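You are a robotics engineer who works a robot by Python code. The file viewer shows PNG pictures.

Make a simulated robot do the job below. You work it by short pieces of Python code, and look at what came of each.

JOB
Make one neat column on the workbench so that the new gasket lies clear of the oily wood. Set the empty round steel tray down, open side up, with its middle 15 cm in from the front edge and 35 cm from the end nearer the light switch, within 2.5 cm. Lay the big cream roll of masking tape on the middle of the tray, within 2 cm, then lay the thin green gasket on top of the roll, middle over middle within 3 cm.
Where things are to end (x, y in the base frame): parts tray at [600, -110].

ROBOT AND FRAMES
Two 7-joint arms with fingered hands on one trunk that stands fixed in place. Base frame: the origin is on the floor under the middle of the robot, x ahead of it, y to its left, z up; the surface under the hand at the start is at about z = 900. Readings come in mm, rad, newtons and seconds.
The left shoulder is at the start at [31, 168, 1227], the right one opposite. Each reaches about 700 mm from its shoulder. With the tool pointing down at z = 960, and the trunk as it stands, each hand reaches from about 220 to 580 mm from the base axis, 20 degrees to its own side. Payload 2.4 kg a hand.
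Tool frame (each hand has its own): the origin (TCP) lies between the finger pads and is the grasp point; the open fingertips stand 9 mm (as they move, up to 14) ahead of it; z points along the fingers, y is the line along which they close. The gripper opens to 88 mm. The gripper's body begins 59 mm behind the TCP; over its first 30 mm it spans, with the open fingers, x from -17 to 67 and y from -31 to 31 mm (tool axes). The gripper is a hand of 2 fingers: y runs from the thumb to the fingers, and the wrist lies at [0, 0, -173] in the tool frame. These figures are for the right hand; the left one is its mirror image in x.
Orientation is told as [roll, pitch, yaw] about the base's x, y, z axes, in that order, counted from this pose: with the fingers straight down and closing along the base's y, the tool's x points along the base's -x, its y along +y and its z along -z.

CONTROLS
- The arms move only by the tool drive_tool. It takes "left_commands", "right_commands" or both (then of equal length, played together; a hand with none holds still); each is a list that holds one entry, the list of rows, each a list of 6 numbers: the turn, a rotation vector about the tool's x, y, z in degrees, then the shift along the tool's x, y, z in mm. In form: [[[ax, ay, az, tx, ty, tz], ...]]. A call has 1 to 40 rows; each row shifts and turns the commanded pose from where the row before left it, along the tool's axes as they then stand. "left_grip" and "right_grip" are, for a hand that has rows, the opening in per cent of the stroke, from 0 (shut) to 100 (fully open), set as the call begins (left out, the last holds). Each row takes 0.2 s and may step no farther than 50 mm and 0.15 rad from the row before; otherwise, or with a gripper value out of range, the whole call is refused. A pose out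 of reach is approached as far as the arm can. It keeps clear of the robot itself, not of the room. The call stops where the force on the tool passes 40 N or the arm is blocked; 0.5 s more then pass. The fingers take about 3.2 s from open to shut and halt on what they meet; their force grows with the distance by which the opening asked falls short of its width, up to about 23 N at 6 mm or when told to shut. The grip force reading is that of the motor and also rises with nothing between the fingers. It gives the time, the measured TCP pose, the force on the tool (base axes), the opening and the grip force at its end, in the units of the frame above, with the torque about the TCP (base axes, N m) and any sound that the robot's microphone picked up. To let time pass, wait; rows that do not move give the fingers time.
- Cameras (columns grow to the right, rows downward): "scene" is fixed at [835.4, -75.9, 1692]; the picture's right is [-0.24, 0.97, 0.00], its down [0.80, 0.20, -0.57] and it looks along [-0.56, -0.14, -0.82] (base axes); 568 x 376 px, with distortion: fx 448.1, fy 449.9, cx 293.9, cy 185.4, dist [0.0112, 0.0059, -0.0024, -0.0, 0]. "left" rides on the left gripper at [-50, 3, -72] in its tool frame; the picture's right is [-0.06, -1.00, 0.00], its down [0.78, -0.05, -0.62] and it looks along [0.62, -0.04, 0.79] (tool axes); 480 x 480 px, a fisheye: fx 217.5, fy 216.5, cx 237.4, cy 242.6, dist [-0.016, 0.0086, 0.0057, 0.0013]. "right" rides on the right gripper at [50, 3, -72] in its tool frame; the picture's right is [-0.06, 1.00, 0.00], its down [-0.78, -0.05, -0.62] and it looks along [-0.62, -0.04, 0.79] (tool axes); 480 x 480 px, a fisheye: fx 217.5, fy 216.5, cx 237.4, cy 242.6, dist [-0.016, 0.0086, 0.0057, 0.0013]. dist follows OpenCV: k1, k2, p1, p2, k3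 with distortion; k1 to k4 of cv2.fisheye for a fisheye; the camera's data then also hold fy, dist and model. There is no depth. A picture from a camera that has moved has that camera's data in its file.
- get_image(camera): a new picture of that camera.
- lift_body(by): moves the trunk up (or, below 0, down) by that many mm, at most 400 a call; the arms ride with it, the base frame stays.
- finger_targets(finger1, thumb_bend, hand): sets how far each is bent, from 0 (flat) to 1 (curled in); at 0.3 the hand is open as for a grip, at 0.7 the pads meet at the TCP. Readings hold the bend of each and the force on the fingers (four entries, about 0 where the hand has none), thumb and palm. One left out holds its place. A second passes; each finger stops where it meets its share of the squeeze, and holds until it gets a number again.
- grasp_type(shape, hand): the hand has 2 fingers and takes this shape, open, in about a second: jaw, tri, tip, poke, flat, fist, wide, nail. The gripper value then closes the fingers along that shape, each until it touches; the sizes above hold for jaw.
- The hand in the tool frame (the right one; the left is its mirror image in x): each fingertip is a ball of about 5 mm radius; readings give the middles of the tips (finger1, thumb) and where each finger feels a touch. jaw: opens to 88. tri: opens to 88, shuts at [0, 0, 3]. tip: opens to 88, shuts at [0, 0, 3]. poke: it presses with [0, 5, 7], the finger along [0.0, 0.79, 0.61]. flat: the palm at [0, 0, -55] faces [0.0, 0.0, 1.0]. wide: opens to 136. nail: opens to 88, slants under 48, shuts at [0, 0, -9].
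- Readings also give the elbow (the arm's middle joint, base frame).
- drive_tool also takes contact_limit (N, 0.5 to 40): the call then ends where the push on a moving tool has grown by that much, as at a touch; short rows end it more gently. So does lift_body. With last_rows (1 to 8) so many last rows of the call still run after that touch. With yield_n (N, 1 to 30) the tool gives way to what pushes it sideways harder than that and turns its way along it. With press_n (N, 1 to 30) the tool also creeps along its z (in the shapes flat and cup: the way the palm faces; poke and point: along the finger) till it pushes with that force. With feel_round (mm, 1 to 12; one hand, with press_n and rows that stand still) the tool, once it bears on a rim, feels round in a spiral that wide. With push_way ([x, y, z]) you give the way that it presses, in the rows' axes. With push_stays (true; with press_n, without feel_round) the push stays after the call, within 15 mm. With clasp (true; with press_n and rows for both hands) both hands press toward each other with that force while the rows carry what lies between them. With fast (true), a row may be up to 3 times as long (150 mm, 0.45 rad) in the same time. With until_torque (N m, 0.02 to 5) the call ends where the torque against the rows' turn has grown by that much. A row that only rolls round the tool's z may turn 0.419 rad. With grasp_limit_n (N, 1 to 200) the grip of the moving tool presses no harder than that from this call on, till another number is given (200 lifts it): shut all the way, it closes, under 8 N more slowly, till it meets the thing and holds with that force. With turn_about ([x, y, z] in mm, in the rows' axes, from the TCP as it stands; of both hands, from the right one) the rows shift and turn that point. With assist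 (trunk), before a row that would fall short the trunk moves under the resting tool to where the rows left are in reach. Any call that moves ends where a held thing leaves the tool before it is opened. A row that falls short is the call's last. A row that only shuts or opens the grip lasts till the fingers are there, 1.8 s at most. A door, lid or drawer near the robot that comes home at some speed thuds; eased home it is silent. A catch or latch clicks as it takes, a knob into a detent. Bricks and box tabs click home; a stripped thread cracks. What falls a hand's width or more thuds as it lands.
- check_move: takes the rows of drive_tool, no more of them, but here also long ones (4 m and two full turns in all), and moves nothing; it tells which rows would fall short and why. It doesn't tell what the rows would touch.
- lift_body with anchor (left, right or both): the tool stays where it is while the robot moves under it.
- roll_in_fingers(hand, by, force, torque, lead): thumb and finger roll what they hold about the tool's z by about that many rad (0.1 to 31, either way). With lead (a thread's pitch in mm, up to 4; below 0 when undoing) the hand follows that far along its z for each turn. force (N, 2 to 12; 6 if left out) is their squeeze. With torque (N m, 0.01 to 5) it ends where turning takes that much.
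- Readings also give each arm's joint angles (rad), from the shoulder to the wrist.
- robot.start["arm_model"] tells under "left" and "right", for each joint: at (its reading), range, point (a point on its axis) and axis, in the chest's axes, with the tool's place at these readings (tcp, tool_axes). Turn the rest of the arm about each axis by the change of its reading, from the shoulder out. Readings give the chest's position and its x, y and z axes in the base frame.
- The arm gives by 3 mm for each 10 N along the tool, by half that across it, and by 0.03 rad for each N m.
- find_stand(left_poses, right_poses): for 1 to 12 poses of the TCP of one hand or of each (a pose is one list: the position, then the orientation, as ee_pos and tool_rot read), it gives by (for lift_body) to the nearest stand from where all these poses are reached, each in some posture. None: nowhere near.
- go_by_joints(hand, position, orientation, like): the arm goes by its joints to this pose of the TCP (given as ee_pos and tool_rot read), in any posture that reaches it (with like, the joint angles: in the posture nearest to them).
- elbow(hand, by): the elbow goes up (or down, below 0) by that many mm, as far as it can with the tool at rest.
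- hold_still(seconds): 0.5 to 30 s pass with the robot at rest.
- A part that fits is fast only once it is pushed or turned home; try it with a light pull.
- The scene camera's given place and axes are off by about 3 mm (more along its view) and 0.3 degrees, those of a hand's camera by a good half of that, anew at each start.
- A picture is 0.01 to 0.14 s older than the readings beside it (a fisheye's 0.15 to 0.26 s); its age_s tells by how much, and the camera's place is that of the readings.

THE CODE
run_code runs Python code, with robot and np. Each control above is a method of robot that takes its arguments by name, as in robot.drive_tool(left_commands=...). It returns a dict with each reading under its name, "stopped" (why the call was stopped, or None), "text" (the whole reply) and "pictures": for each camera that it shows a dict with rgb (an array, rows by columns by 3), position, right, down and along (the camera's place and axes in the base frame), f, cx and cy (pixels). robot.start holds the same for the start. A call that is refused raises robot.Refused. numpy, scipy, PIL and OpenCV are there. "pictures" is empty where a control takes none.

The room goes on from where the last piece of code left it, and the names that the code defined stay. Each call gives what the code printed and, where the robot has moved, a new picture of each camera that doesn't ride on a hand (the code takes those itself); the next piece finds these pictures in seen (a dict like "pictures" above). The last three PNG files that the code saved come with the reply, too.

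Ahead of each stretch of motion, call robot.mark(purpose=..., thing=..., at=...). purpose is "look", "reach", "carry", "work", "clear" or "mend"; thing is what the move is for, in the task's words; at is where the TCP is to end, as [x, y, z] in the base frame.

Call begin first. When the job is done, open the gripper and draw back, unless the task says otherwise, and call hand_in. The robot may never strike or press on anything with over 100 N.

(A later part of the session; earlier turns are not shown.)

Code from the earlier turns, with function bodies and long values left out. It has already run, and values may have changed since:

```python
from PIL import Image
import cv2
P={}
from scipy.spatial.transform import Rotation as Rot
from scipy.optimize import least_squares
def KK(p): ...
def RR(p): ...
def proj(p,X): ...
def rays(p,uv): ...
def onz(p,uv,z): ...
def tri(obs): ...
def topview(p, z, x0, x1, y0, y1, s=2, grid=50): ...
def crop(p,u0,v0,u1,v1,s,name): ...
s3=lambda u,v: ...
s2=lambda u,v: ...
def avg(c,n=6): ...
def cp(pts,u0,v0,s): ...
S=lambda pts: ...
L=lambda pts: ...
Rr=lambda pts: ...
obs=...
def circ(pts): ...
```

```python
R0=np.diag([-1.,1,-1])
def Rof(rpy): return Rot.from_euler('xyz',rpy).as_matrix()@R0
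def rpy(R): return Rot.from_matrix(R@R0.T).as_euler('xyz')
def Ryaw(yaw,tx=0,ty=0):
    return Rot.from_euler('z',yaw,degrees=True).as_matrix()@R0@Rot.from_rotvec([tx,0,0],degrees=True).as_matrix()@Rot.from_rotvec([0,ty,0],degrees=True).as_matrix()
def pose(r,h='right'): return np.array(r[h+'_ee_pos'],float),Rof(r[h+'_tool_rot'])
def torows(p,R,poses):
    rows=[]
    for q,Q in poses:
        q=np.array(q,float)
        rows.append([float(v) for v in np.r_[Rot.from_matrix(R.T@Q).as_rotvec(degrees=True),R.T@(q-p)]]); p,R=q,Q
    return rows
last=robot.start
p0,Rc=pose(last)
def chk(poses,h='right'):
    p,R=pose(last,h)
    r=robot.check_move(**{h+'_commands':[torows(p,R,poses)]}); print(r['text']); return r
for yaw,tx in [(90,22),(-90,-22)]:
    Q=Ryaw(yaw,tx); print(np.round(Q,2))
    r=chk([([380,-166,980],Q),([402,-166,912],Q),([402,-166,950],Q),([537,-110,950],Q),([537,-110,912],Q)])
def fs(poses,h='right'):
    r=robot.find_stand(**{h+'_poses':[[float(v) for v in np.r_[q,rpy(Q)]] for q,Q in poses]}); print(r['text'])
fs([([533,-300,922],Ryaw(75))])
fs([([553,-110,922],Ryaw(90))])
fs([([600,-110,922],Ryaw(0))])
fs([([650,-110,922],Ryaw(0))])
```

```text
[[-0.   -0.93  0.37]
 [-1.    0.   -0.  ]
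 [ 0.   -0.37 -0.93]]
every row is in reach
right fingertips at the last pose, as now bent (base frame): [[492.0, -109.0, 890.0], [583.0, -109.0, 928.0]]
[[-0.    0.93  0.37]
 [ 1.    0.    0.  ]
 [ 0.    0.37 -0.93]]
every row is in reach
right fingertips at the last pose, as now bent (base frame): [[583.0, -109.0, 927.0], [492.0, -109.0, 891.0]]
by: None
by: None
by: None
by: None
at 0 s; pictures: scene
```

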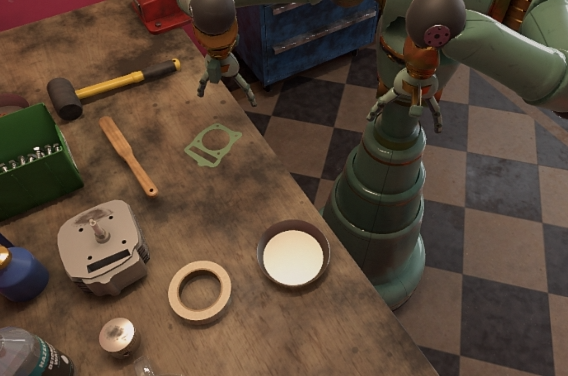

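```python
for name,q,yaw in [('roll',[534,-299,921],75),('place',[553,-115,923],96),('placehigh',[553,-115,965],96),('gasket',[545,-115,925],96)]:
    for tx in [0,5,10,15]:
        print(name,tx,end=': '); 
        p,R=pose(last)
        r=robot.check_move(right_commands=[torows(p,R,[([400,-200,1000],Ryaw(yaw,tx)),(q,Ryaw(yaw,tx))])]); print(r['text'].split('right fingertips')[0].strip())
print(r.keys())
```

```text
roll 0: right hand would fall short: row 2 (row 2: joint 7 at its end (1 is at the shoulder); short by 11.0 mm and 0.0 rad; the last pose is in reach with the trunk moved by -50.0 mm; with assist the robot looks for a place from which the rows are in reach)
roll 5: every row is in reach
roll 10: every row is in reach
roll 15: every row is in reach
place 0: right hand would fall short: row 2 (row 2: joint 7 at its end (1 is at the shoulder); short by 20.0 mm and 0.0 rad; the last pose is in reach with the trunk moved by -100.0 mm; with assist the robot looks for a place from which the rows are in reach)
place 5: right hand would fall short: row 2 (row 2: joint 7 at its end (1 is at the shoulder); short by 5.0 mm and 0.0 rad; the last pose is in reach with the trunk moved by -50.0 mm; with assist the robot looks for a place from which the rows are in reach)
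place 10: every row is in reach
place 15: every row is in reach
placehigh 0: right hand would fall short: row 2 (row 2: joint 7 at its end (1 is at the shoulder); short by 12.0 mm and 0.0 rad; the last pose is in reach with the trunk moved by -50.0 mm; with assist the robot looks for a place from which the rows are in reach)
placehigh 5: every row is in reach
placehigh 10: every row is in reach
placehigh 15: every row is in reach
gasket 0: right hand would fall short: row 2 (row 2: joint 7 at its end (1 is at the shoulder); short by 12.0 mm and 0.0 rad; the last pose is in reach with the trunk moved by -50.0 mm; with assist the robot looks for a place from which the rows are in reach)
gasket 5: every row is in reach
gasket 10: every row is in reach
gasket 15: every row is in reach
dict_keys(['stopped', 'text', 'every row is in reach', 'right fingertips at the last pose, as now bent (base frame)', 'pictures'])
at 0 s; pictures: scene
```

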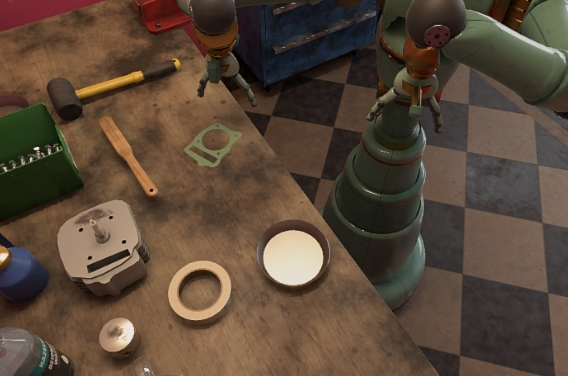

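```python
for name,q,yaw in [('roll',[534,-299,921],-105),('place',[553,-115,923],-84),('placehigh',[553,-115,965],-84),('gasket',[545,-115,925],-84)]:
    for tx in [0,-5,-10]:
        print(name,tx,end=': '); 
        p,R=pose(last)
        r=robot.check_move(right_commands=[torows(p,R,[([400,-200,1000],Ryaw(yaw,tx)),(q,Ryaw(yaw,tx))])]); print(r['text'].split('right fingertips')[0].strip())
AM=robot.start['arm_model']
def fk(q,h='right',rd=None,dz=0):
    rd=rd or last
    m=AM[h]; T=np.eye(4); pts=[]
    for i in range(7):
        a=np.array(m['axis'][i]); pt=np.array(m['point'][i])
        pts.append(T[:3,:3]@pt+T[:3,3])
        Ri=Rot.from_rotvec(a/np.linalg.norm(a)*(q[i]-m['at'][i])).as_matrix()
        Ti=np.eye(4); Ti[:3,:3]=Ri; Ti[:3,3]=pt-Ri@pt; T=T@Ti
    C=np.array(rd['chest axes']).T; c=np.array(rd['chest position'])+[0,0,dz]
    return c+C@(T[:3,:3]@np.array(m['tcp'])+T[:3,3]), C@T[:3,:3]@np.array(m['tool_axes']).T,[c+C@x for x in pts]
p,R,pts=fk(last['right_joint angles']); print(p,R.round(3),np.round(pts))
p,R,pts=fk(last['left_joint angles'],'left'); print(p,R.round(3),np.round(pts))
for e in [0.035,0.2,0.4,0.6]:
    q=np.array(last['right_joint angles']); q[3]=e
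    pts=fk(q)[2]; print(e,np.linalg.norm(pts[5]-pts[1]))
```

```text
roll 0: right hand would fall short: row 2 (row 2: the arm is stretched; short by 17.0 mm and 0.0 rad; the last pose is in reach with the trunk moved by -50.0 mm; with assist the robot looks for a place from which the rows are in reach)
roll -5: every row is in reach
roll -10: every row is in reach
place 0: right hand would fall short: row 2 (row 2: the arm is stretched; short by 18.0 mm and 0.0 rad; the last pose is in reach with the trunk moved by -100.0 mm; with assist the robot looks for a place from which the rows are in reach)
place -5: every row is in reach
place -10: every row is in reach
placehigh 0: right hand would fall short: row 2 (row 2: the arm is stretched; short by 7.0 mm and 0.0 rad; the last pose is in reach with the trunk moved by -50.0 mm; with assist the robot looks for a place from which the rows are in reach)
placehigh -5: every row is in reach
placehigh -10: every row is in reach
gasket 0: right hand would fall short: row 2 (row 2: the arm is stretched; short by 8.0 mm and 0.0 rad; the last pose is in reach with the trunk moved by -50.0 mm; with assist the robot looks for a place from which the rows are in reach)
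gasket -5: every row is in reach
gasket -10: every row is in reach
[ 296.51766446 -326.90229051 1129.12843435] [[-1.    -0.002  0.003]
 [-0.001  1.    -0.002]
 [-0.003 -0.002 -1.   ]] [[  29. -103. 1226.]
 [  29. -167. 1226.]
 [  41. -247. 1214.]
 [  93. -430. 1196.]
 [ 168. -412. 1231.]
 [ 296. -326. 1302.]
 [ 296. -327. 1247.]]
[ 352.50654924  -21.85000256 1203.98528291] [[-1.    -0.002  0.001]
 [-0.002  1.    -0.001]
 [-0.001 -0.001 -1.   ]] [[  29.  104. 1226.]
 [  29.  168. 1226.]
 [ 108.  184. 1235.]
 [ 296.  198. 1269.]
 [ 332.  131. 1306.]
 [ 352.  -22. 1377.]
 [ 352.  -22. 1322.]]
0.035 520.9276736210442
0.2 522.935196573321
0.4 520.6079063375723
0.6 513.0877214132265
at 0 s; pictures: scene
```

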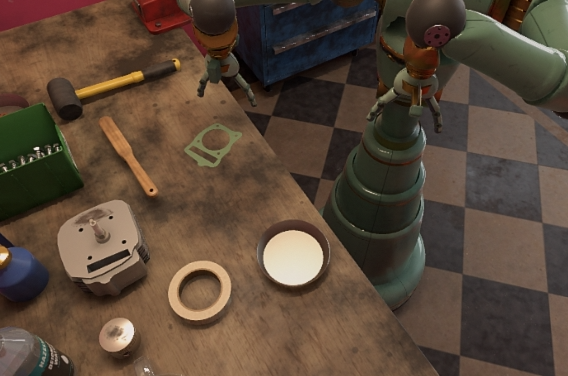

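```python
from scipy.spatial.transform import Slerp
from scipy.special import comb
def path(p,R,ctrl,Q,step=38,astep=0.125,turn=(0,1),nmin=2):
    # Bezier through control points, eased at both ends
    C=np.array([p]+list(ctrl),float); k=len(C)-1
    t=np.linspace(0,1,400); B=sum(comb(k,i)*(t**i*(1-t)**(k-i))[:,None]*C[i] for i in range(k+1))
    s=np.r_[0,np.cumsum(np.linalg.norm(np.diff(B,axis=0),axis=1)+1e-9)]; s/=s[-1]
    sl=Slerp([0,1],Rot.from_matrix([R,Q]))
    for n in range(nmin,41):
        u=(np.arange(n)+.5)/n; v=np.minimum(1,np.minimum(u,1-u)/0.2+0.15); e=np.cumsum(v)/v.sum()
        poses=[(np.array([np.interp(x,s,B[:,j]) for j in range(3)]),sl(np.clip((x-turn[0])/(turn[1]-turn[0]),0,1)).as_matrix()) for x in e]
        rw=np.array(torows(p,R,poses))
        if np.linalg.norm(rw[:,3:],axis=1).max()<=step and np.radians(np.linalg.norm(rw[:,:3],axis=1).max())<=astep: break
    return poses
def show(r):
    print('stopped:',r['stopped'])
    print('\n'.join(l for l in r['text'].split('\n') if not l.startswith('left')))
def drive(poses,grip=None,start=None,**kw):
    global last,cmd
    p,R=start or pose(last)
    a=dict(right_commands=[torows(p,R,poses)],**kw)
    if grip is not None: a['right_grip']=float(grip)
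    last=robot.drive_tool(**a); cmd=(np.array(poses[-1][0],float),poses[-1][1]); show(last); return last
def look(save=True):
    global H
    H=avg('right',3)
    if save: Image.fromarray(H['rgb']).resize((1200,1200),Image.BICUBIC).save('h.png')
    return H
tray=np.array([465.5,-166.])
Qt=Ryaw(-70,-23); dT=np.array([np.cos(np.radians(20)),np.sin(np.radians(20))])
gT=np.r_[tray-66*dT,916]
pre=gT-Qt[:,2]*45
p,R=pose(last)
ps=path(p,R,[pre-Qt[:,2]*70,pre],Qt,turn=(0,0.92))
print(len(ps),pre)
r=chk(ps)
if 'every row is in reach' in r['text']:
    robot.mark(purpose='reach',thing='empty round steel tray',at=gT.round(1).tolist())
    drive(ps,grip=20)
    H1=look()
    crop(avg('scene'),200,100,380,310,6,'a.png')
```

```text
13 [ 386.95776491 -194.58703571  957.42271841]
every row is in reach
right fingertips at the last pose, as now bent (base frame): [[430.0, -178.0, 973.0], [345.0, -209.0, 936.0]]
stopped: None
time_s: 3.6
right_ee_pos: [387.2, -194.4, 957.6]
right_tool_rot: [0.4, -0.003, -1.216]
right_ft_force: [0.4, 0.2, 0.4]
right_torque: [0.0, -0.05, 0.0]
right_width: 18.8
right_grip_force: 0.1
right_shape: jaw
right_bend: [0.62, 0.61]
right_finger forces: [0.0, 0.0, 0.1, 0.1, 0.0, 0.0]
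right_fingertips: [[-0.4, 14.0, 3.2], [-0.5, -14.8, 3.2]]
right_joint angles: [0.548, 0.958, -0.686, 2.075, 0.883, -1.388, 0.456]
right_elbow: [130.1, -379.9, 1089.1]
right joints allow a turn about the tool's z of: [3.665, -3.665]
trunk travel left (down, up): [-456.0, 394.0]
chest position: [13.3, -1.1, 1226.7]
chest axes: [[0.9989, 0.0001, -0.0459], [0.0, 1.0, 0.0012], [0.0459, -0.0011, 0.9989]]
at 4 s; pictures: scene, h.png, a.png
```

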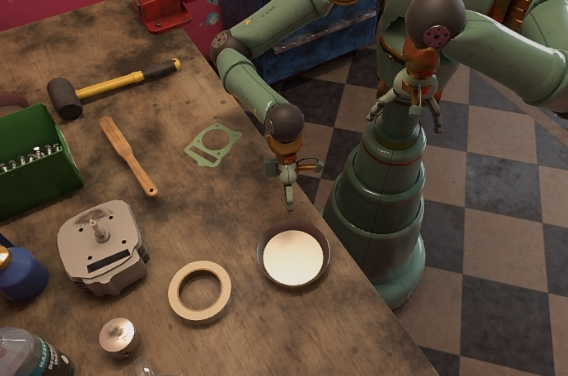

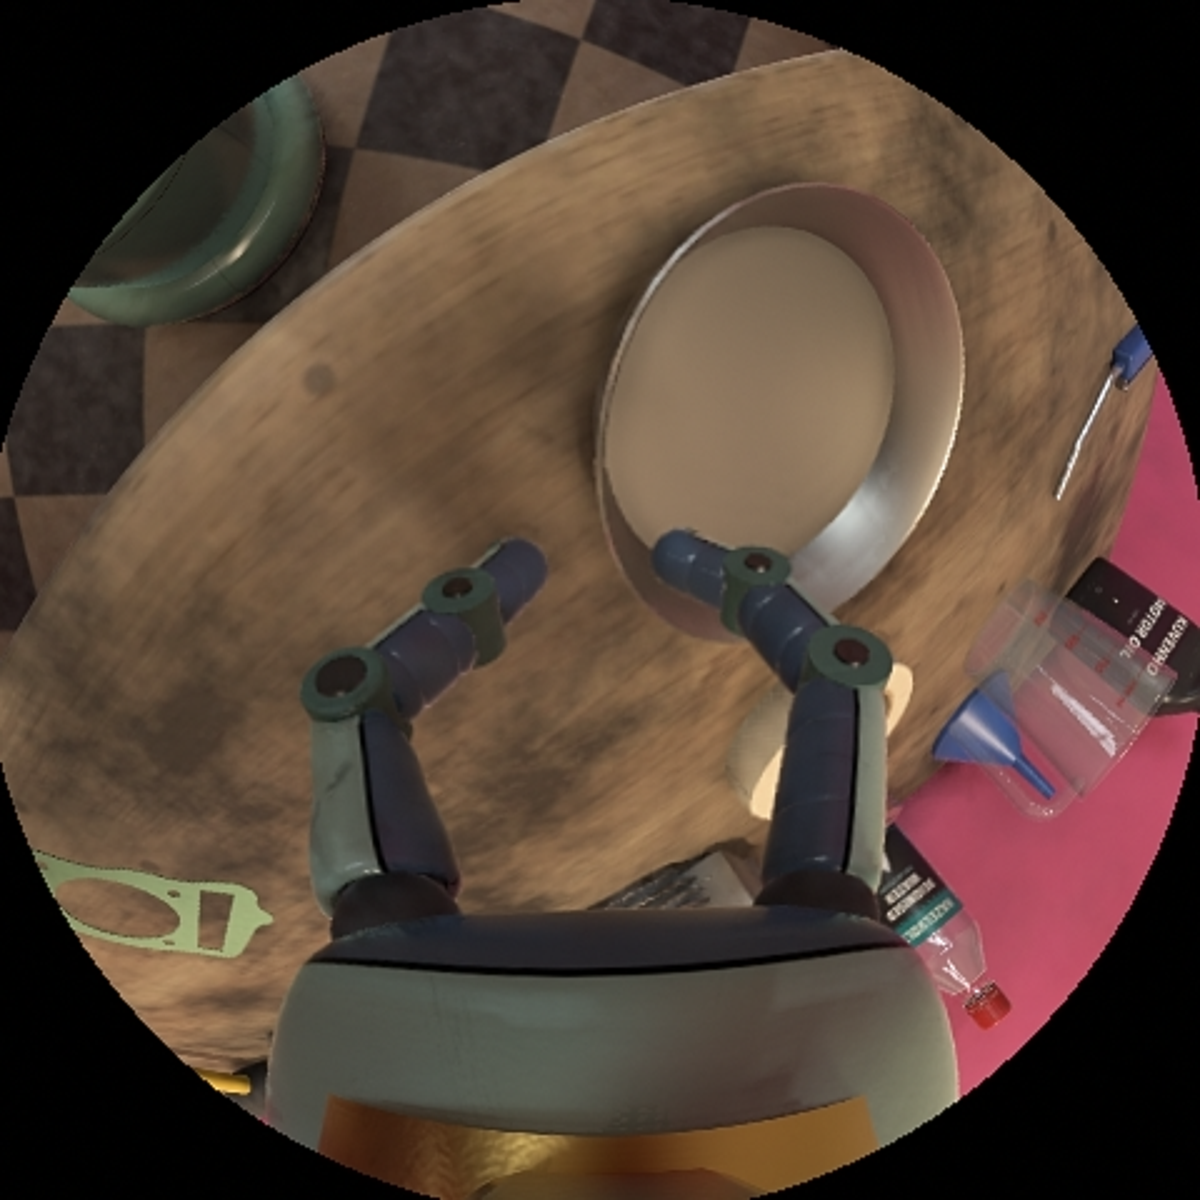

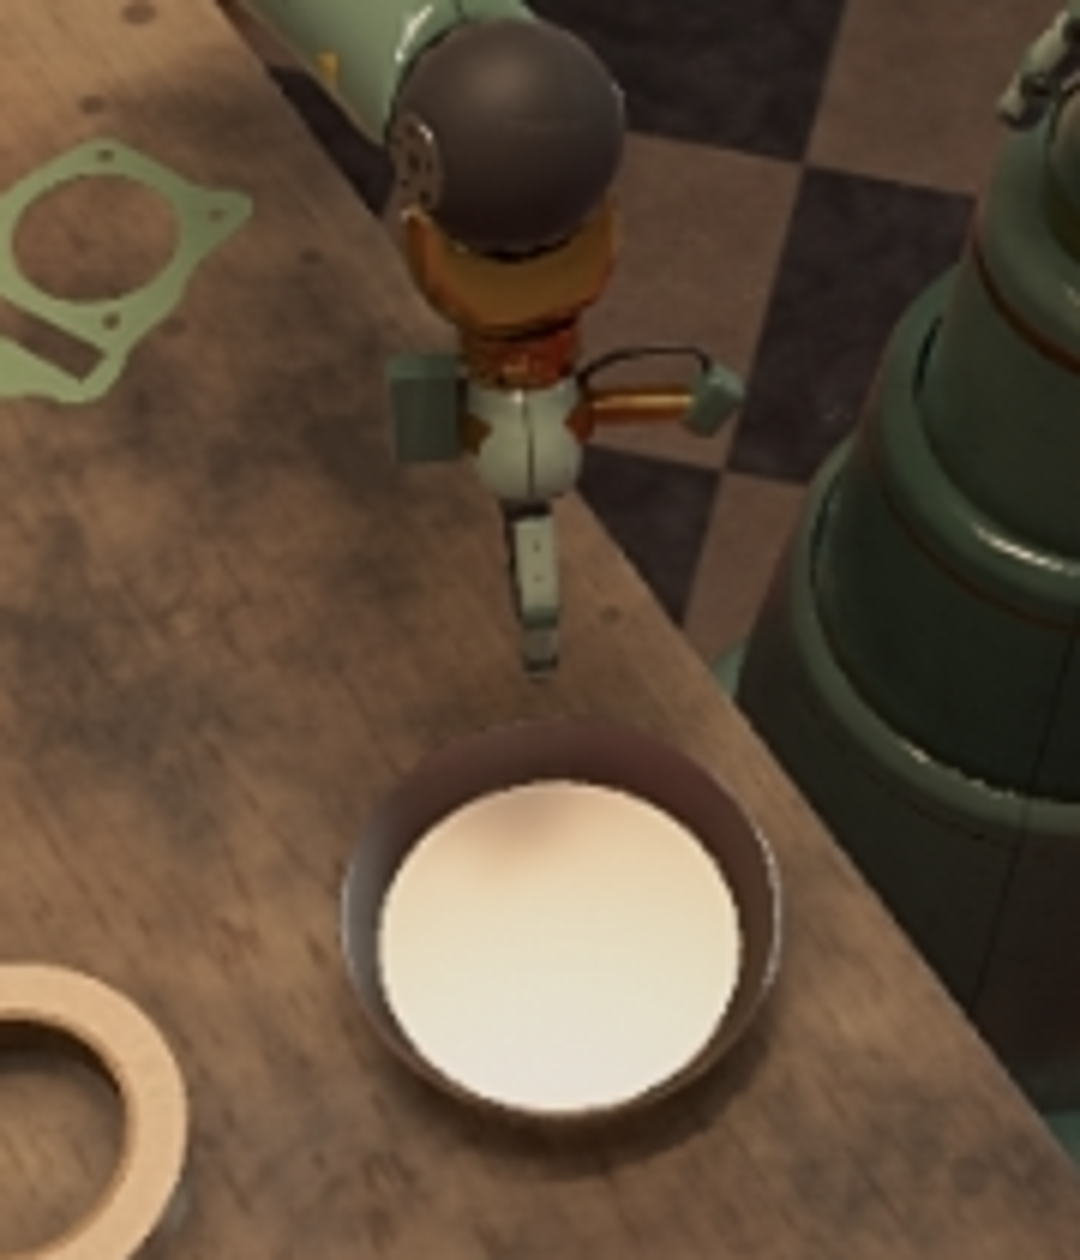

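```python
h=lambda pts:cp(pts,0,0,2.5)
p,R=pose(last)
def intool(pic,uv,x,pR):
    p,R=pR; w=rays(pic,uv)@R; o=R.T@(np.array(pic['position'])-p)
    return (o+w*((x-o[0])/w[:,0])[:,None]).round(1)
print(intool(H1,h([(758,563),(850,652),(457,588),(341,677)]),7,(p,R)))
print(intool(H1,h([(679,556),(520,564)]),0,(p,R)))
rim=h([(815,182),(964,370),(596,460),(650,285),(900,540),(690,632),(925,240),(612,560)])
fl=h([(765,226),(893,370),(830,520),(640,530),(860,272),(700,243)])
for z in [921,923,925]: print(z,circ(onz(H1,rim,z)))
for z in [900,902,904]: print(z,circ(onz(H1,fl,z)))
print(tri([(H1,h([(318,377)])[0]),(P['right'],s2(678,323))]))
crop(H1,170,160,340,300,8,'a.png')
Image.fromarray(topview(H1,900,350,850,-350,300,1.8)).save('b.png')
```

```text
[[  7.   23.2  -7.3]
 [  7.   30.3 -27.1]
 [  7.  -20.2 -10. ]
 [  7.  -32.3 -27.7]]
[[  0.   13.4   6. ]
 [  0.  -13.8   6. ]]
921 [ 467.7 -165.3   70.8]
923 [ 465.3 -165.2   69.5]
925 [ 462.9 -165.    68.1]
900 [ 465.4 -165.    57.3]
902 [ 463.5 -164.9   56.3]
904 [ 461.5 -164.7   55.4]
(array([ 339.26173272, -178.70977612,  898.96804808]), [array([0.6, 0.4]), array([ 0.1, -0.2])])
at 4 s; pictures: a.png, b.png
```

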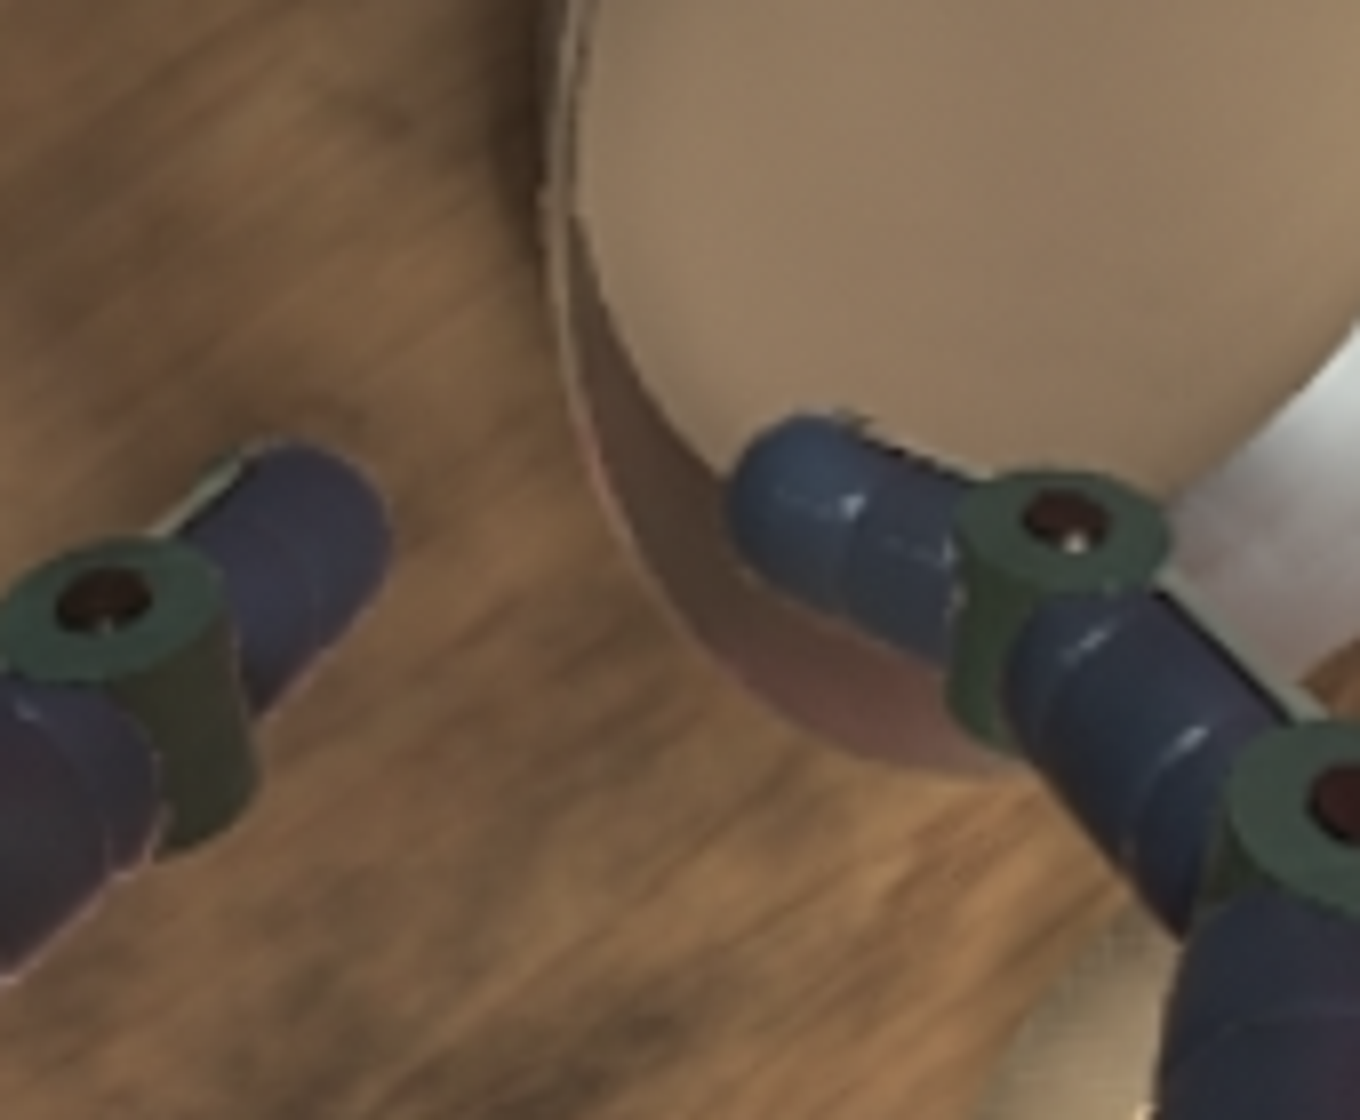

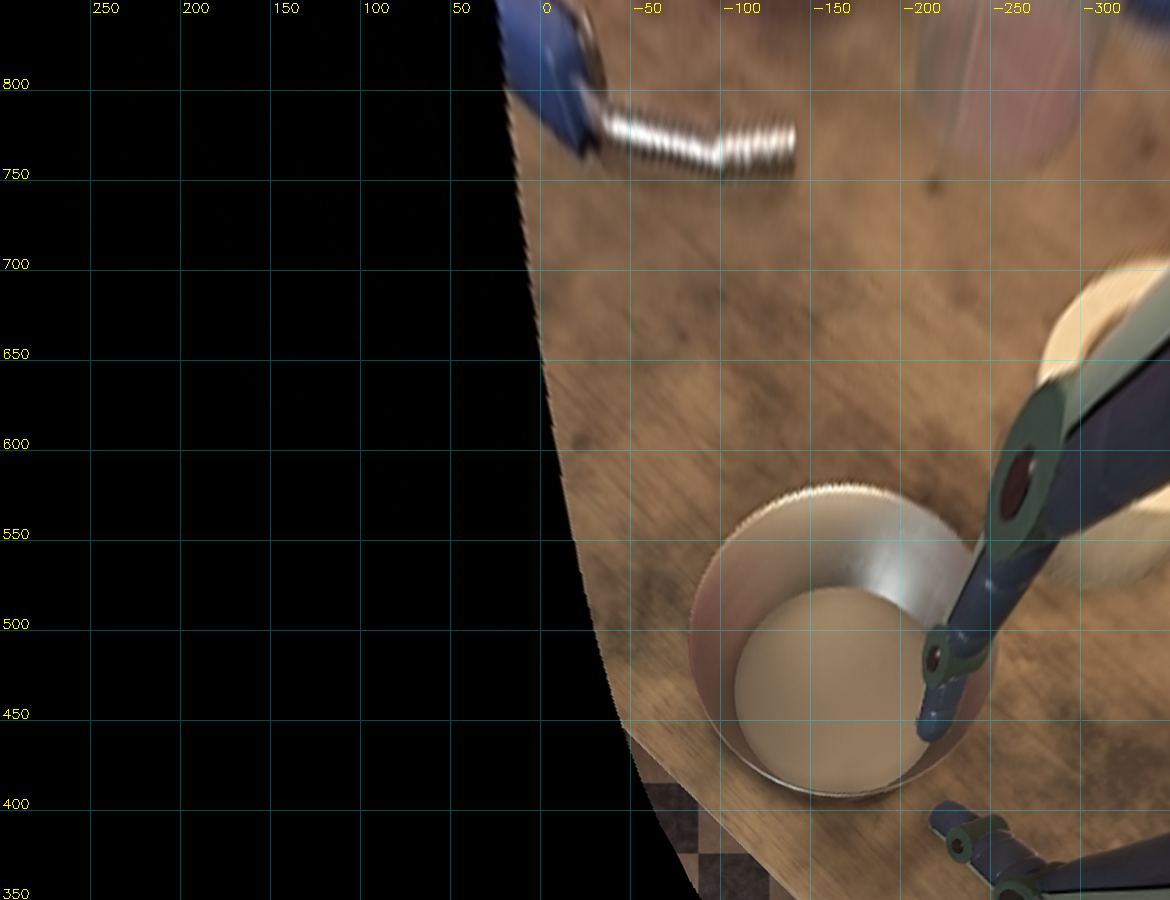

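```python
tray=np.array([465.8,-165.5])
gT=np.r_[tray-66*dT,915.5]
p,R=pose(last)
robot.mark(purpose='reach',thing='empty round steel tray',at=gT.round(1).tolist())
drive(path(p,R,[gT],Qt,step=12))
if last['stopped'] is None:
    p,R=pose(last)
    drive([(p,R)]*2,grip=0)
    H2=look()
```

```text
stopped: None
time_s: 5.0
right_ee_pos: [402.6, -184.5, 917.7]
right_tool_rot: [0.403, -0.001, -1.22]
right_ft_force: [0.7, 0.8, 0.0]
right_torque: [-0.04, -0.02, -0.05]
right_width: 18.8
right_grip_force: 0.2
right_shape: jaw
right_bend: [0.62, 0.61]
right_finger forces: [0.1, 0.0, 0.0, 0.1, 0.0, 0.1]
right_fingertips: [[-0.4, 14.0, 3.2], [-0.5, -14.8, 3.2]]
right_joint angles: [0.531, 0.864, -0.742, 1.927, 0.791, -1.299, 0.412]
right_elbow: [137.7, -360.0, 1069.2]
right joints allow a turn about the tool's z of: [3.665, -3.665]
trunk travel left (down, up): [-456.0, 394.0]
chest position: [15.6, -1.7, 1228.4]
chest axes: [[0.9989, 0.0, -0.046], [0.0, 1.0, 0.0011], [0.046, -0.0011, 0.9989]]
stopped: None
time_s: 6.8
right_ee_pos: [402.6, -184.5, 917.9]
right_tool_rot: [0.403, -0.001, -1.22]
right_ft_force: [-0.3, 0.0, -1.0]
right_mean force: [0.02, 0.01, 0.21]
right_torque: [0.02, -0.01, 0.02]
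right_width: 1.5
right_grip_force: 23.6
right_shape: jaw
right_bend: [0.71, 0.72]
right_finger forces: [21.1, 0.0, 0.0, 0.0, 21.1, 0.1]
right_fingertips: [[0.4, 5.1, 2.5], [0.5, -3.7, 0.9]]
right_touch: [[-0.8, 3.2, 2.7], [0.1, 0.2, 1.4]]
right_joint angles: [0.529, 0.864, -0.74, 1.929, 0.791, -1.297, 0.412]
right_elbow: [135.5, -358.8, 1067.8]
right joints allow a turn about the tool's z of: [3.665, -3.665]
trunk travel left (down, up): [-456.0, 394.0]
chest position: [15.6, -1.7, 1228.4]
chest axes: [[0.9989, 0.0001, -0.046], [0.0, 1.0, 0.0011], [0.046, -0.0011, 0.9989]]
at 7 s; pictures: scene, h.png
```

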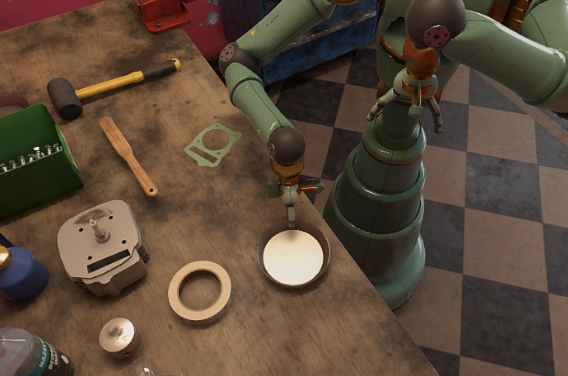

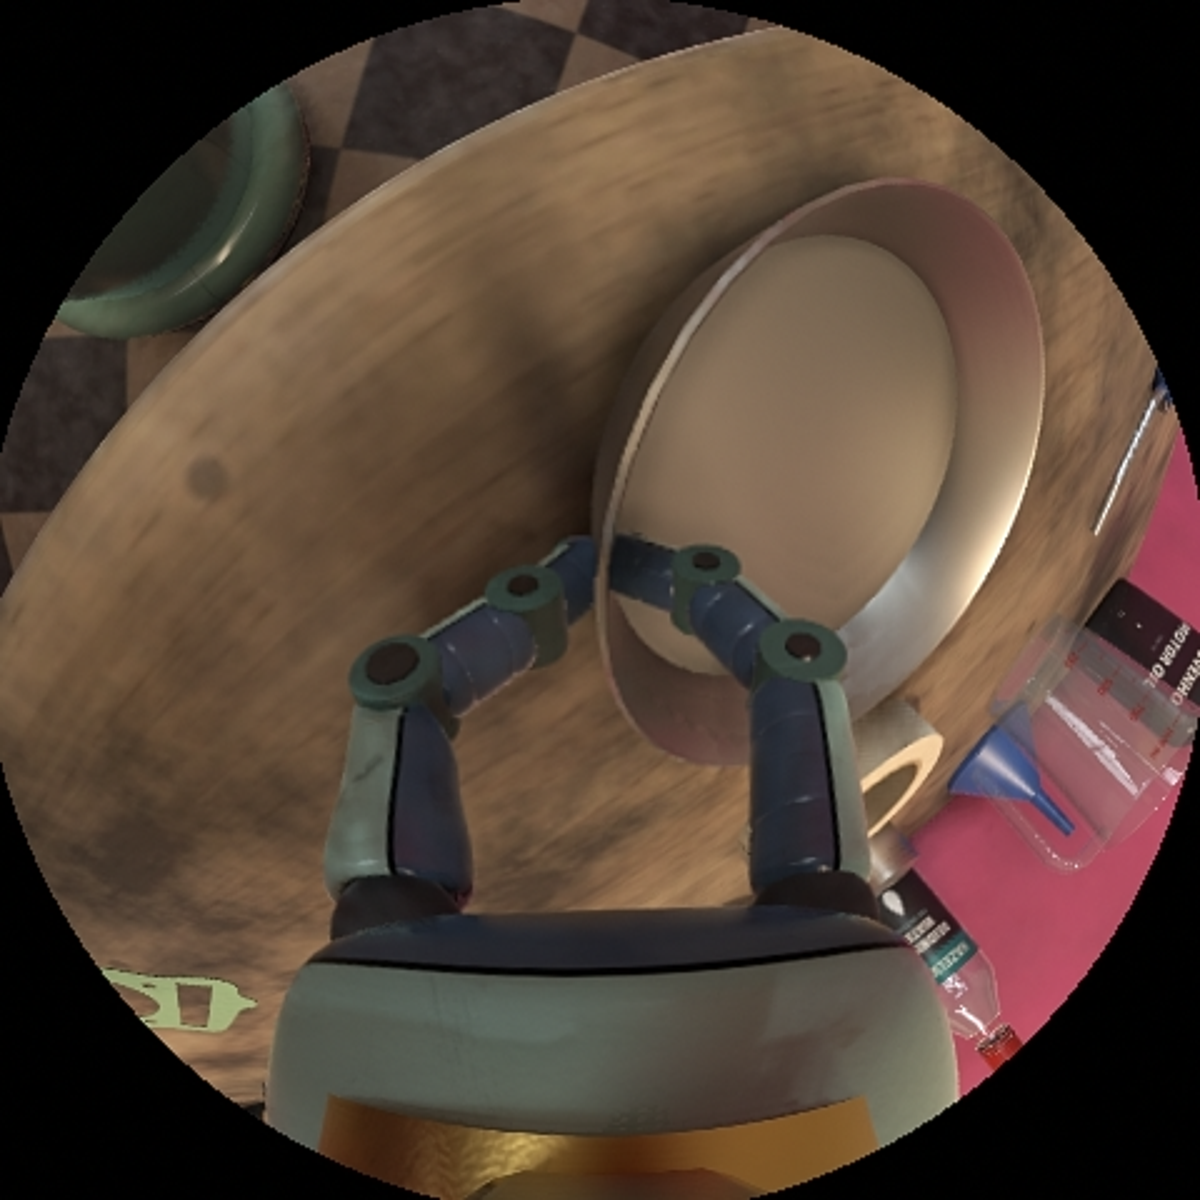

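```python
rim2=h([(900,177),(1044,380),(596,600),(690,318),(980,585),(700,762),(1005,240),(622,720)])
print(circ(onz(H2,rim2,922.5)), onz(H2,h([(208,478)]),899))
p,R=pose(last)
off=np.r_[np.array([600,-110])-tray,0]
robot.mark(purpose='carry',thing='empty round steel tray',at=(p+off).round(1).tolist())
pg=p.copy()
drive(path(p,R,[p+[0,0,18],p+[8,3,28]],R,step=9))
H3=look()
```

```text
[ 469.4 -168.3   71.1] [[ 341.13644949 -180.20896712  899.        ]]
stopped: None
time_s: 8.0
right_ee_pos: [411.6, -185.9, 943.8]
right_tool_rot: [0.403, 0.0, -1.22]
right_ft_force: [-1.2, 0.2, -0.4]
right_torque: [-0.02, 0.0, 0.03]
right_width: 1.6
right_grip_force: 23.2
right_shape: jaw
right_bend: [0.71, 0.72]
right_finger forces: [21.6, 0.0, 0.0, 0.0, 21.7, 0.0]
right_fingertips: [[0.4, 5.1, 2.5], [0.3, -1.8, 1.7]]
right_touch: [[-0.2, 2.3, 2.3], [0.2, -0.3, 0.3]]
right_joint angles: [0.595, 0.86, -0.721, 1.944, 0.841, -1.372, 0.41]
right_elbow: [147.1, -361.0, 1076.4]
right joints allow a turn about the tool's z of: [3.665, -3.665]
trunk travel left (down, up): [-456.0, 394.0]
chest position: [15.7, -1.7, 1228.4]
chest axes: [[0.9989, 0.0, -0.0461], [0.0, 1.0, 0.0011], [0.0461, -0.0011, 0.9989]]
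at 8 s; pictures: scene, h.png
```

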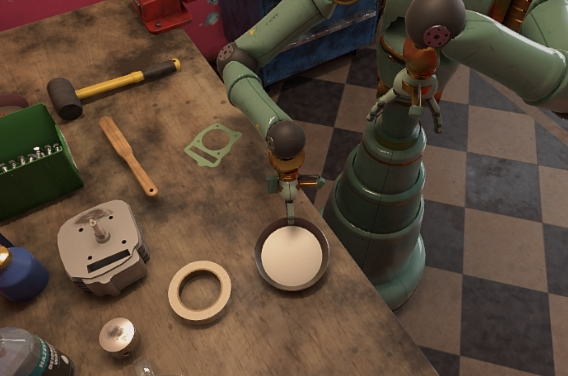

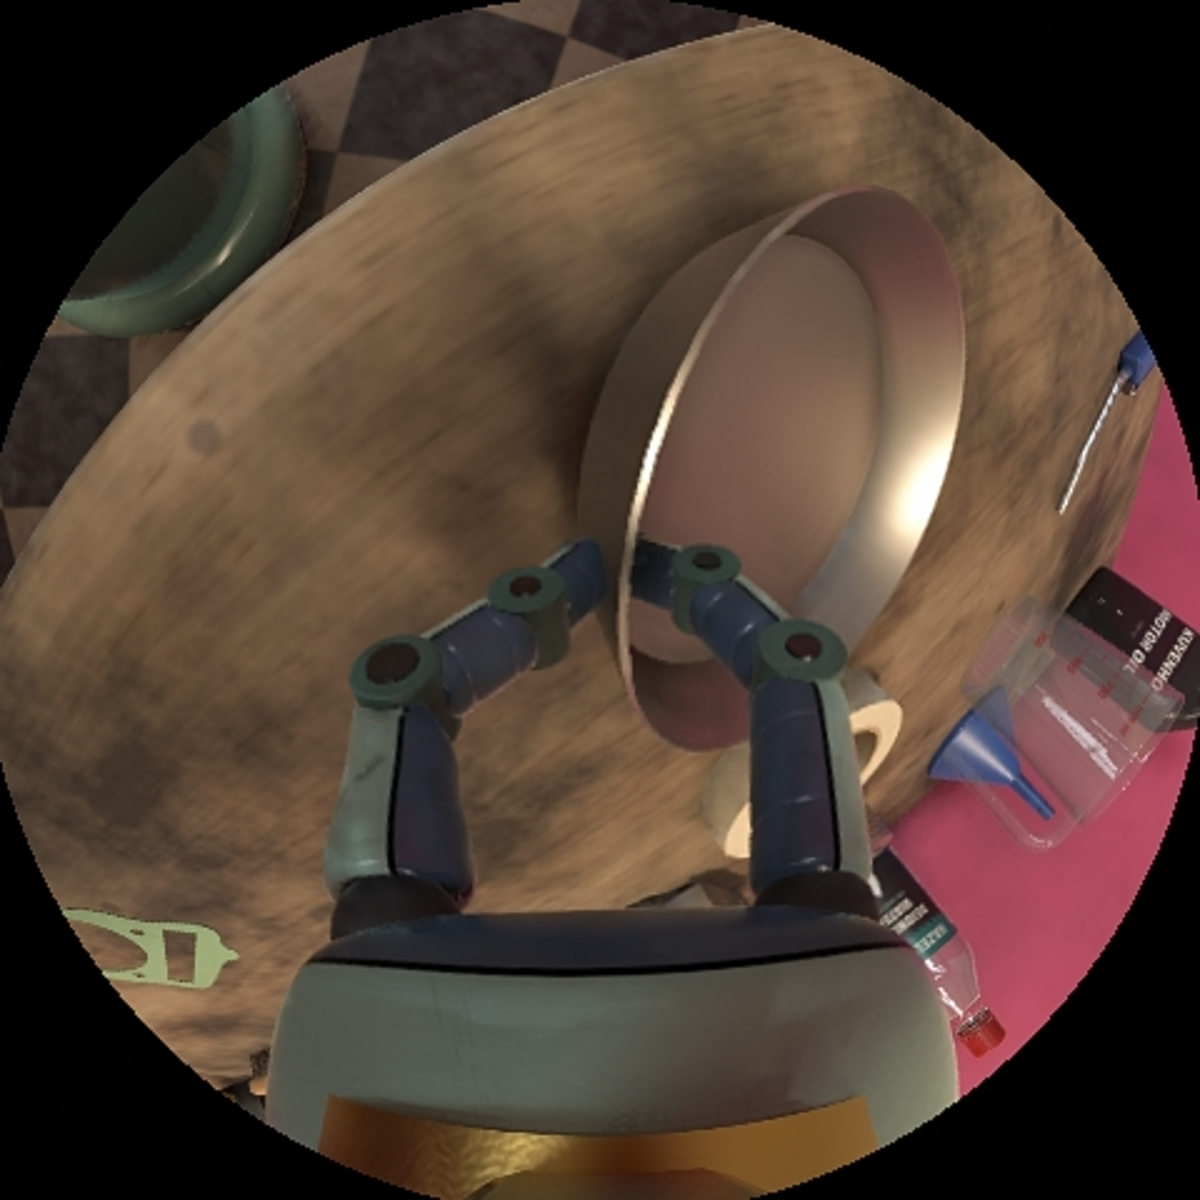

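```python
S3=avg('scene')
rim3=h([(865,185),(965,330),(618,610),(700,335),(925,545),(700,750),(945,245),(640,715),(780,222)])
def fitcirc3d(obs,rad,x0):
    def res(x):
        n=Rot.from_rotvec([x[3],x[4],0]).apply([0,0,1]); out=[]
        for pic,uv in obs:
            w=rays(pic,uv); o=np.array(pic['position']); X=o+w*(((x[:3]-o)@n)/(w@n))[:,None]
            d=X-x[:3]; Y=x[:3]+d/np.linalg.norm(d,axis=1,keepdims=True)*rad
            out+=list(np.linalg.norm(d,axis=1)-rad)
        return out
    s=least_squares(res,x0); n=Rot.from_rotvec([s.x[3],s.x[4],0]).apply([0,0,1])
    print(s.x[:3].round(1),n.round(3),np.degrees(np.arccos(n[2])).round(1),np.abs(s.fun).max().round(2)); return s.x[:3],n
c,n=fitcirc3d([(H2,rim2)],70,[466,-166,923,0,0])
c,n=fitcirc3d([(H3,rim3)],70,[470,-166,935,0,0.2])
print('lowest',(c-23.5*n)[2]-59*np.hypot(n[0],n[1]))
crop(S3,230,170,360,310,8,'a.png')
```

```text
[ 467.7 -167.9  923.3] [-0.003  0.001  1.   ] 0.2 0.76
[ 477.7 -165.7  937. ] [0.196 0.083 0.977] 12.3 0.97
lowest 901.4620952213776
at 8 s; pictures: a.png
```

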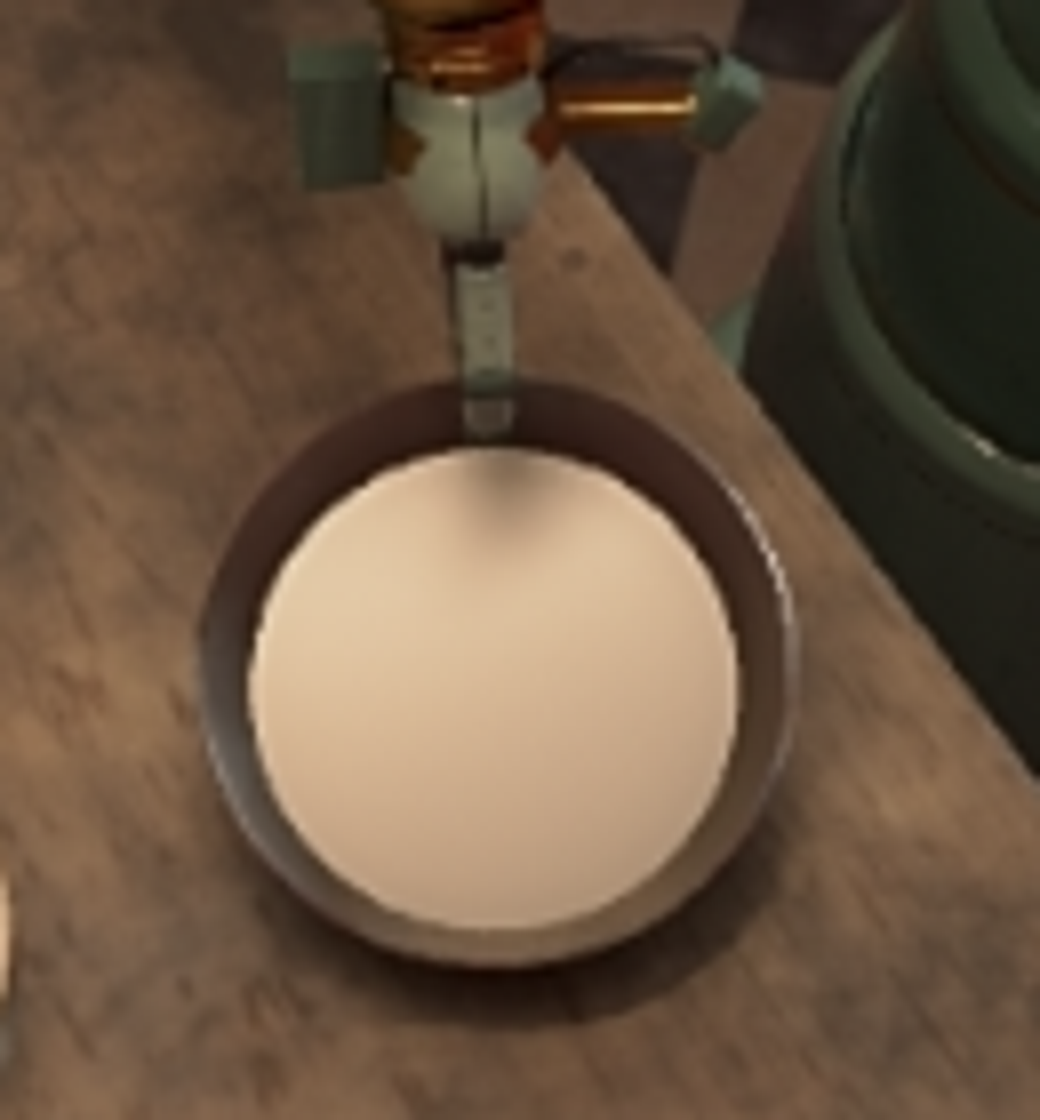

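```python
cmd=(gT+[8,3,28],Qt)
Qt2=Ryaw(-70,-35)
pT=np.r_[np.array([600,-110])-66*dT,915.5]
ps=path(*cmd,[cmd[0]+[5,2,32],pT+[-40,-16,55],pT+[0,0,45]],Qt2,step=22,turn=(0,0.4))
r=chk(ps)
if 'every row is in reach' in r['text']:
    robot.mark(purpose='carry',thing='empty round steel tray',at=pT.round(1).tolist())
    drive(ps,start=cmd)
    H4=look(); print(cmd[0])
    crop(avg('scene'),230,190,400,376,6,'a.png')
```

```text
every row is in reach
right fingertips at the last pose, as now bent (base frame): [[543.0, -130.0, 961.0], [536.0, -132.0, 959.0]]
stopped: None
time_s: 10.0
right_ee_pos: [536.5, -134.4, 962.4]
right_tool_rot: [0.61, 0.0, -1.229]
right_ft_force: [0.1, 0.4, -2.1]
right_torque: [-0.02, 0.06, -0.01]
right_width: 0.5
right_grip_force: 22.6
right_shape: jaw
right_bend: [0.69, 0.73]
right_finger forces: [22.1, 0.0, 0.0, 0.0, 22.3, 0.0]
right_fingertips: [[0.6, 6.3, 3.1], [0.1, -1.2, -0.3]]
right_touch: [[-0.6, 4.8, 3.0], [-0.4, -0.4, 4.4]]
right_joint angles: [0.845, 0.518, -0.763, 1.45, 0.717, -1.182, 0.253]
right_elbow: [220.5, -284.0, 1067.1]
right joints allow a turn about the tool's z of: [3.665, -3.665]
trunk travel left (down, up): [-456.0, 394.0]
chest position: [14.9, -0.2, 1226.7]
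chest axes: [[0.9989, 0.0, -0.0466], [0.0, 1.0, 0.0007], [0.0466, -0.0007, 0.9989]]
[ 537.98028703 -132.57332946  960.5       ]
at 10 s; pictures: scene, h.png, a.png
```

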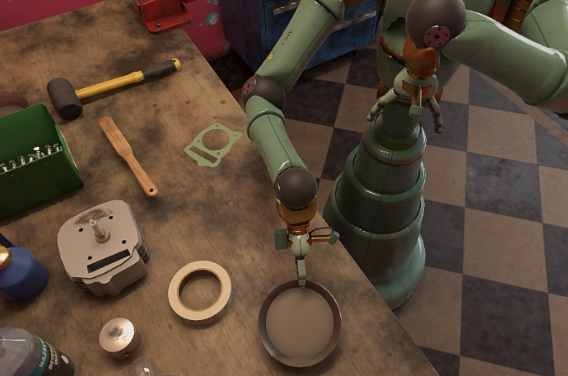

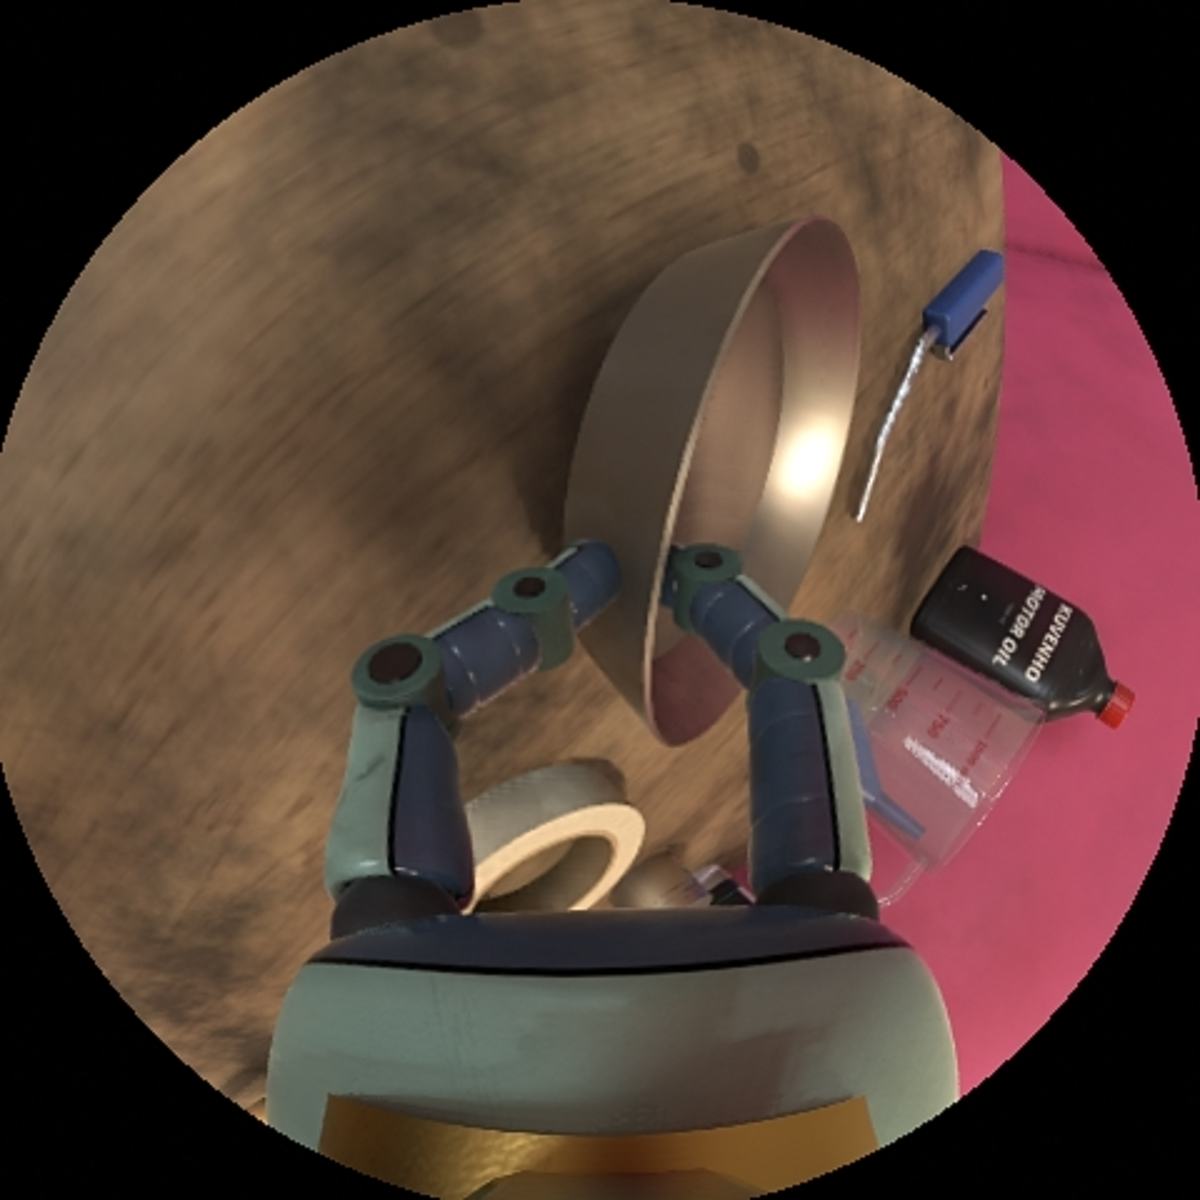

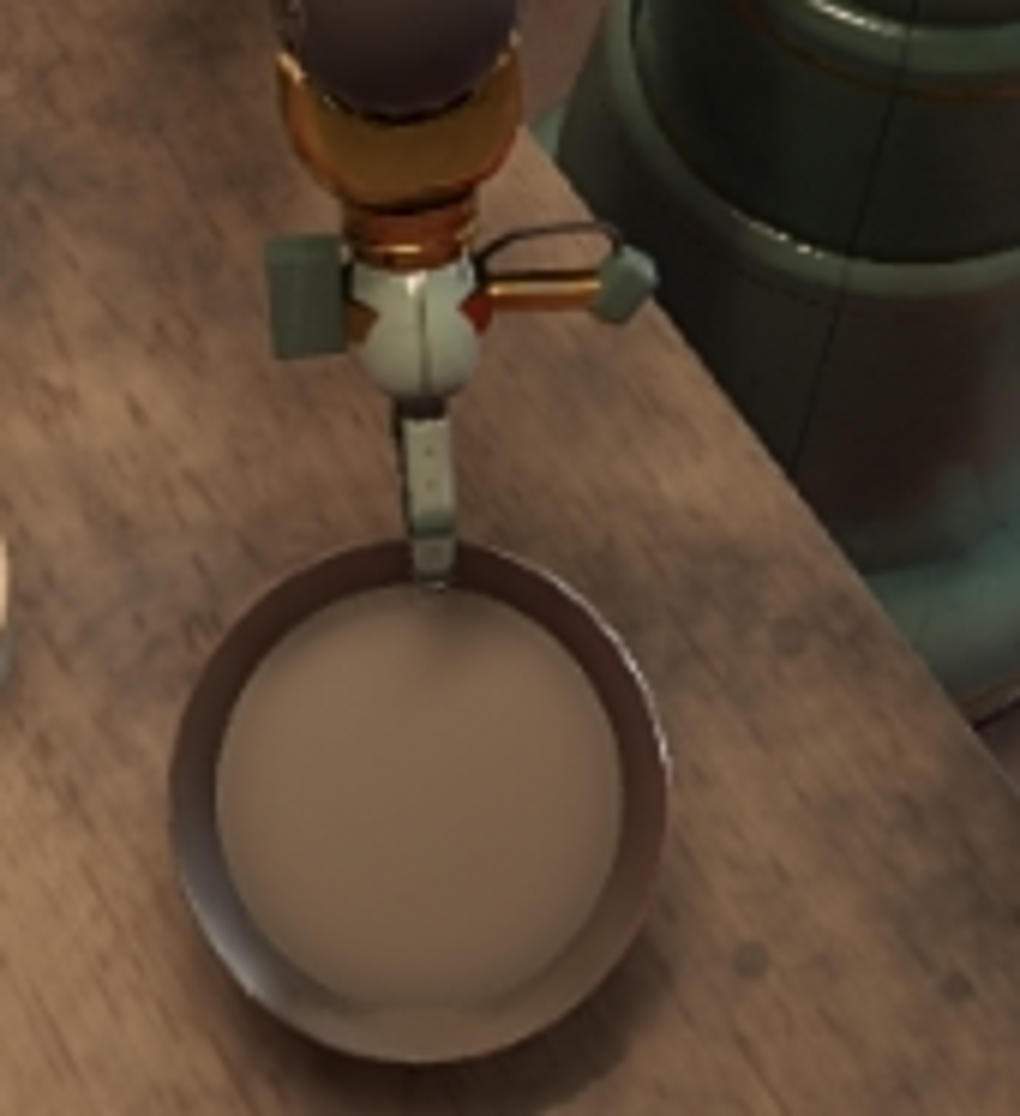

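```python
S4=avg('scene')
def fixS(p):
    q=dict(p); q['position']=np.array(p['position'])+[4.5,4.3,0]; return q
rim4=h([(820,216),(860,310),(644,670),(700,410),(830,510),(675,745),(765,265),(725,715)])
rs=cp([(168,810),(420,1063),(672,785),(380,541),(245,992),(600,620),(240,620),(600,983)],230,190,6)
c,n=fitcirc3d([(H4,rim4)],70,[600,-110,945,0,0.35])
c,n=fitcirc3d([(H4,rim4),(fixS(S4),rs)],70,[600,-110,945,0,0.35])
print('lowest',(c-23.5*n)[2]-59*np.hypot(n[0],n[1]), 'bottom centre',c-23.5*n, 'grip-level centre',c-8*n)
```

```text
[ 605.3 -122.2  949.4] [0.307 0.059 0.95 ] 18.2 0.71
[ 603.6 -121.   950.5] [0.311 0.061 0.948] 18.5 1.63
lowest 909.4606736566869 bottom centre [ 596.25823144 -122.46807894  928.18790418] grip-level centre [ 601.08597842 -121.52048352  942.88637083]
at 10 s; pictures: none, as the robot has not moved
```

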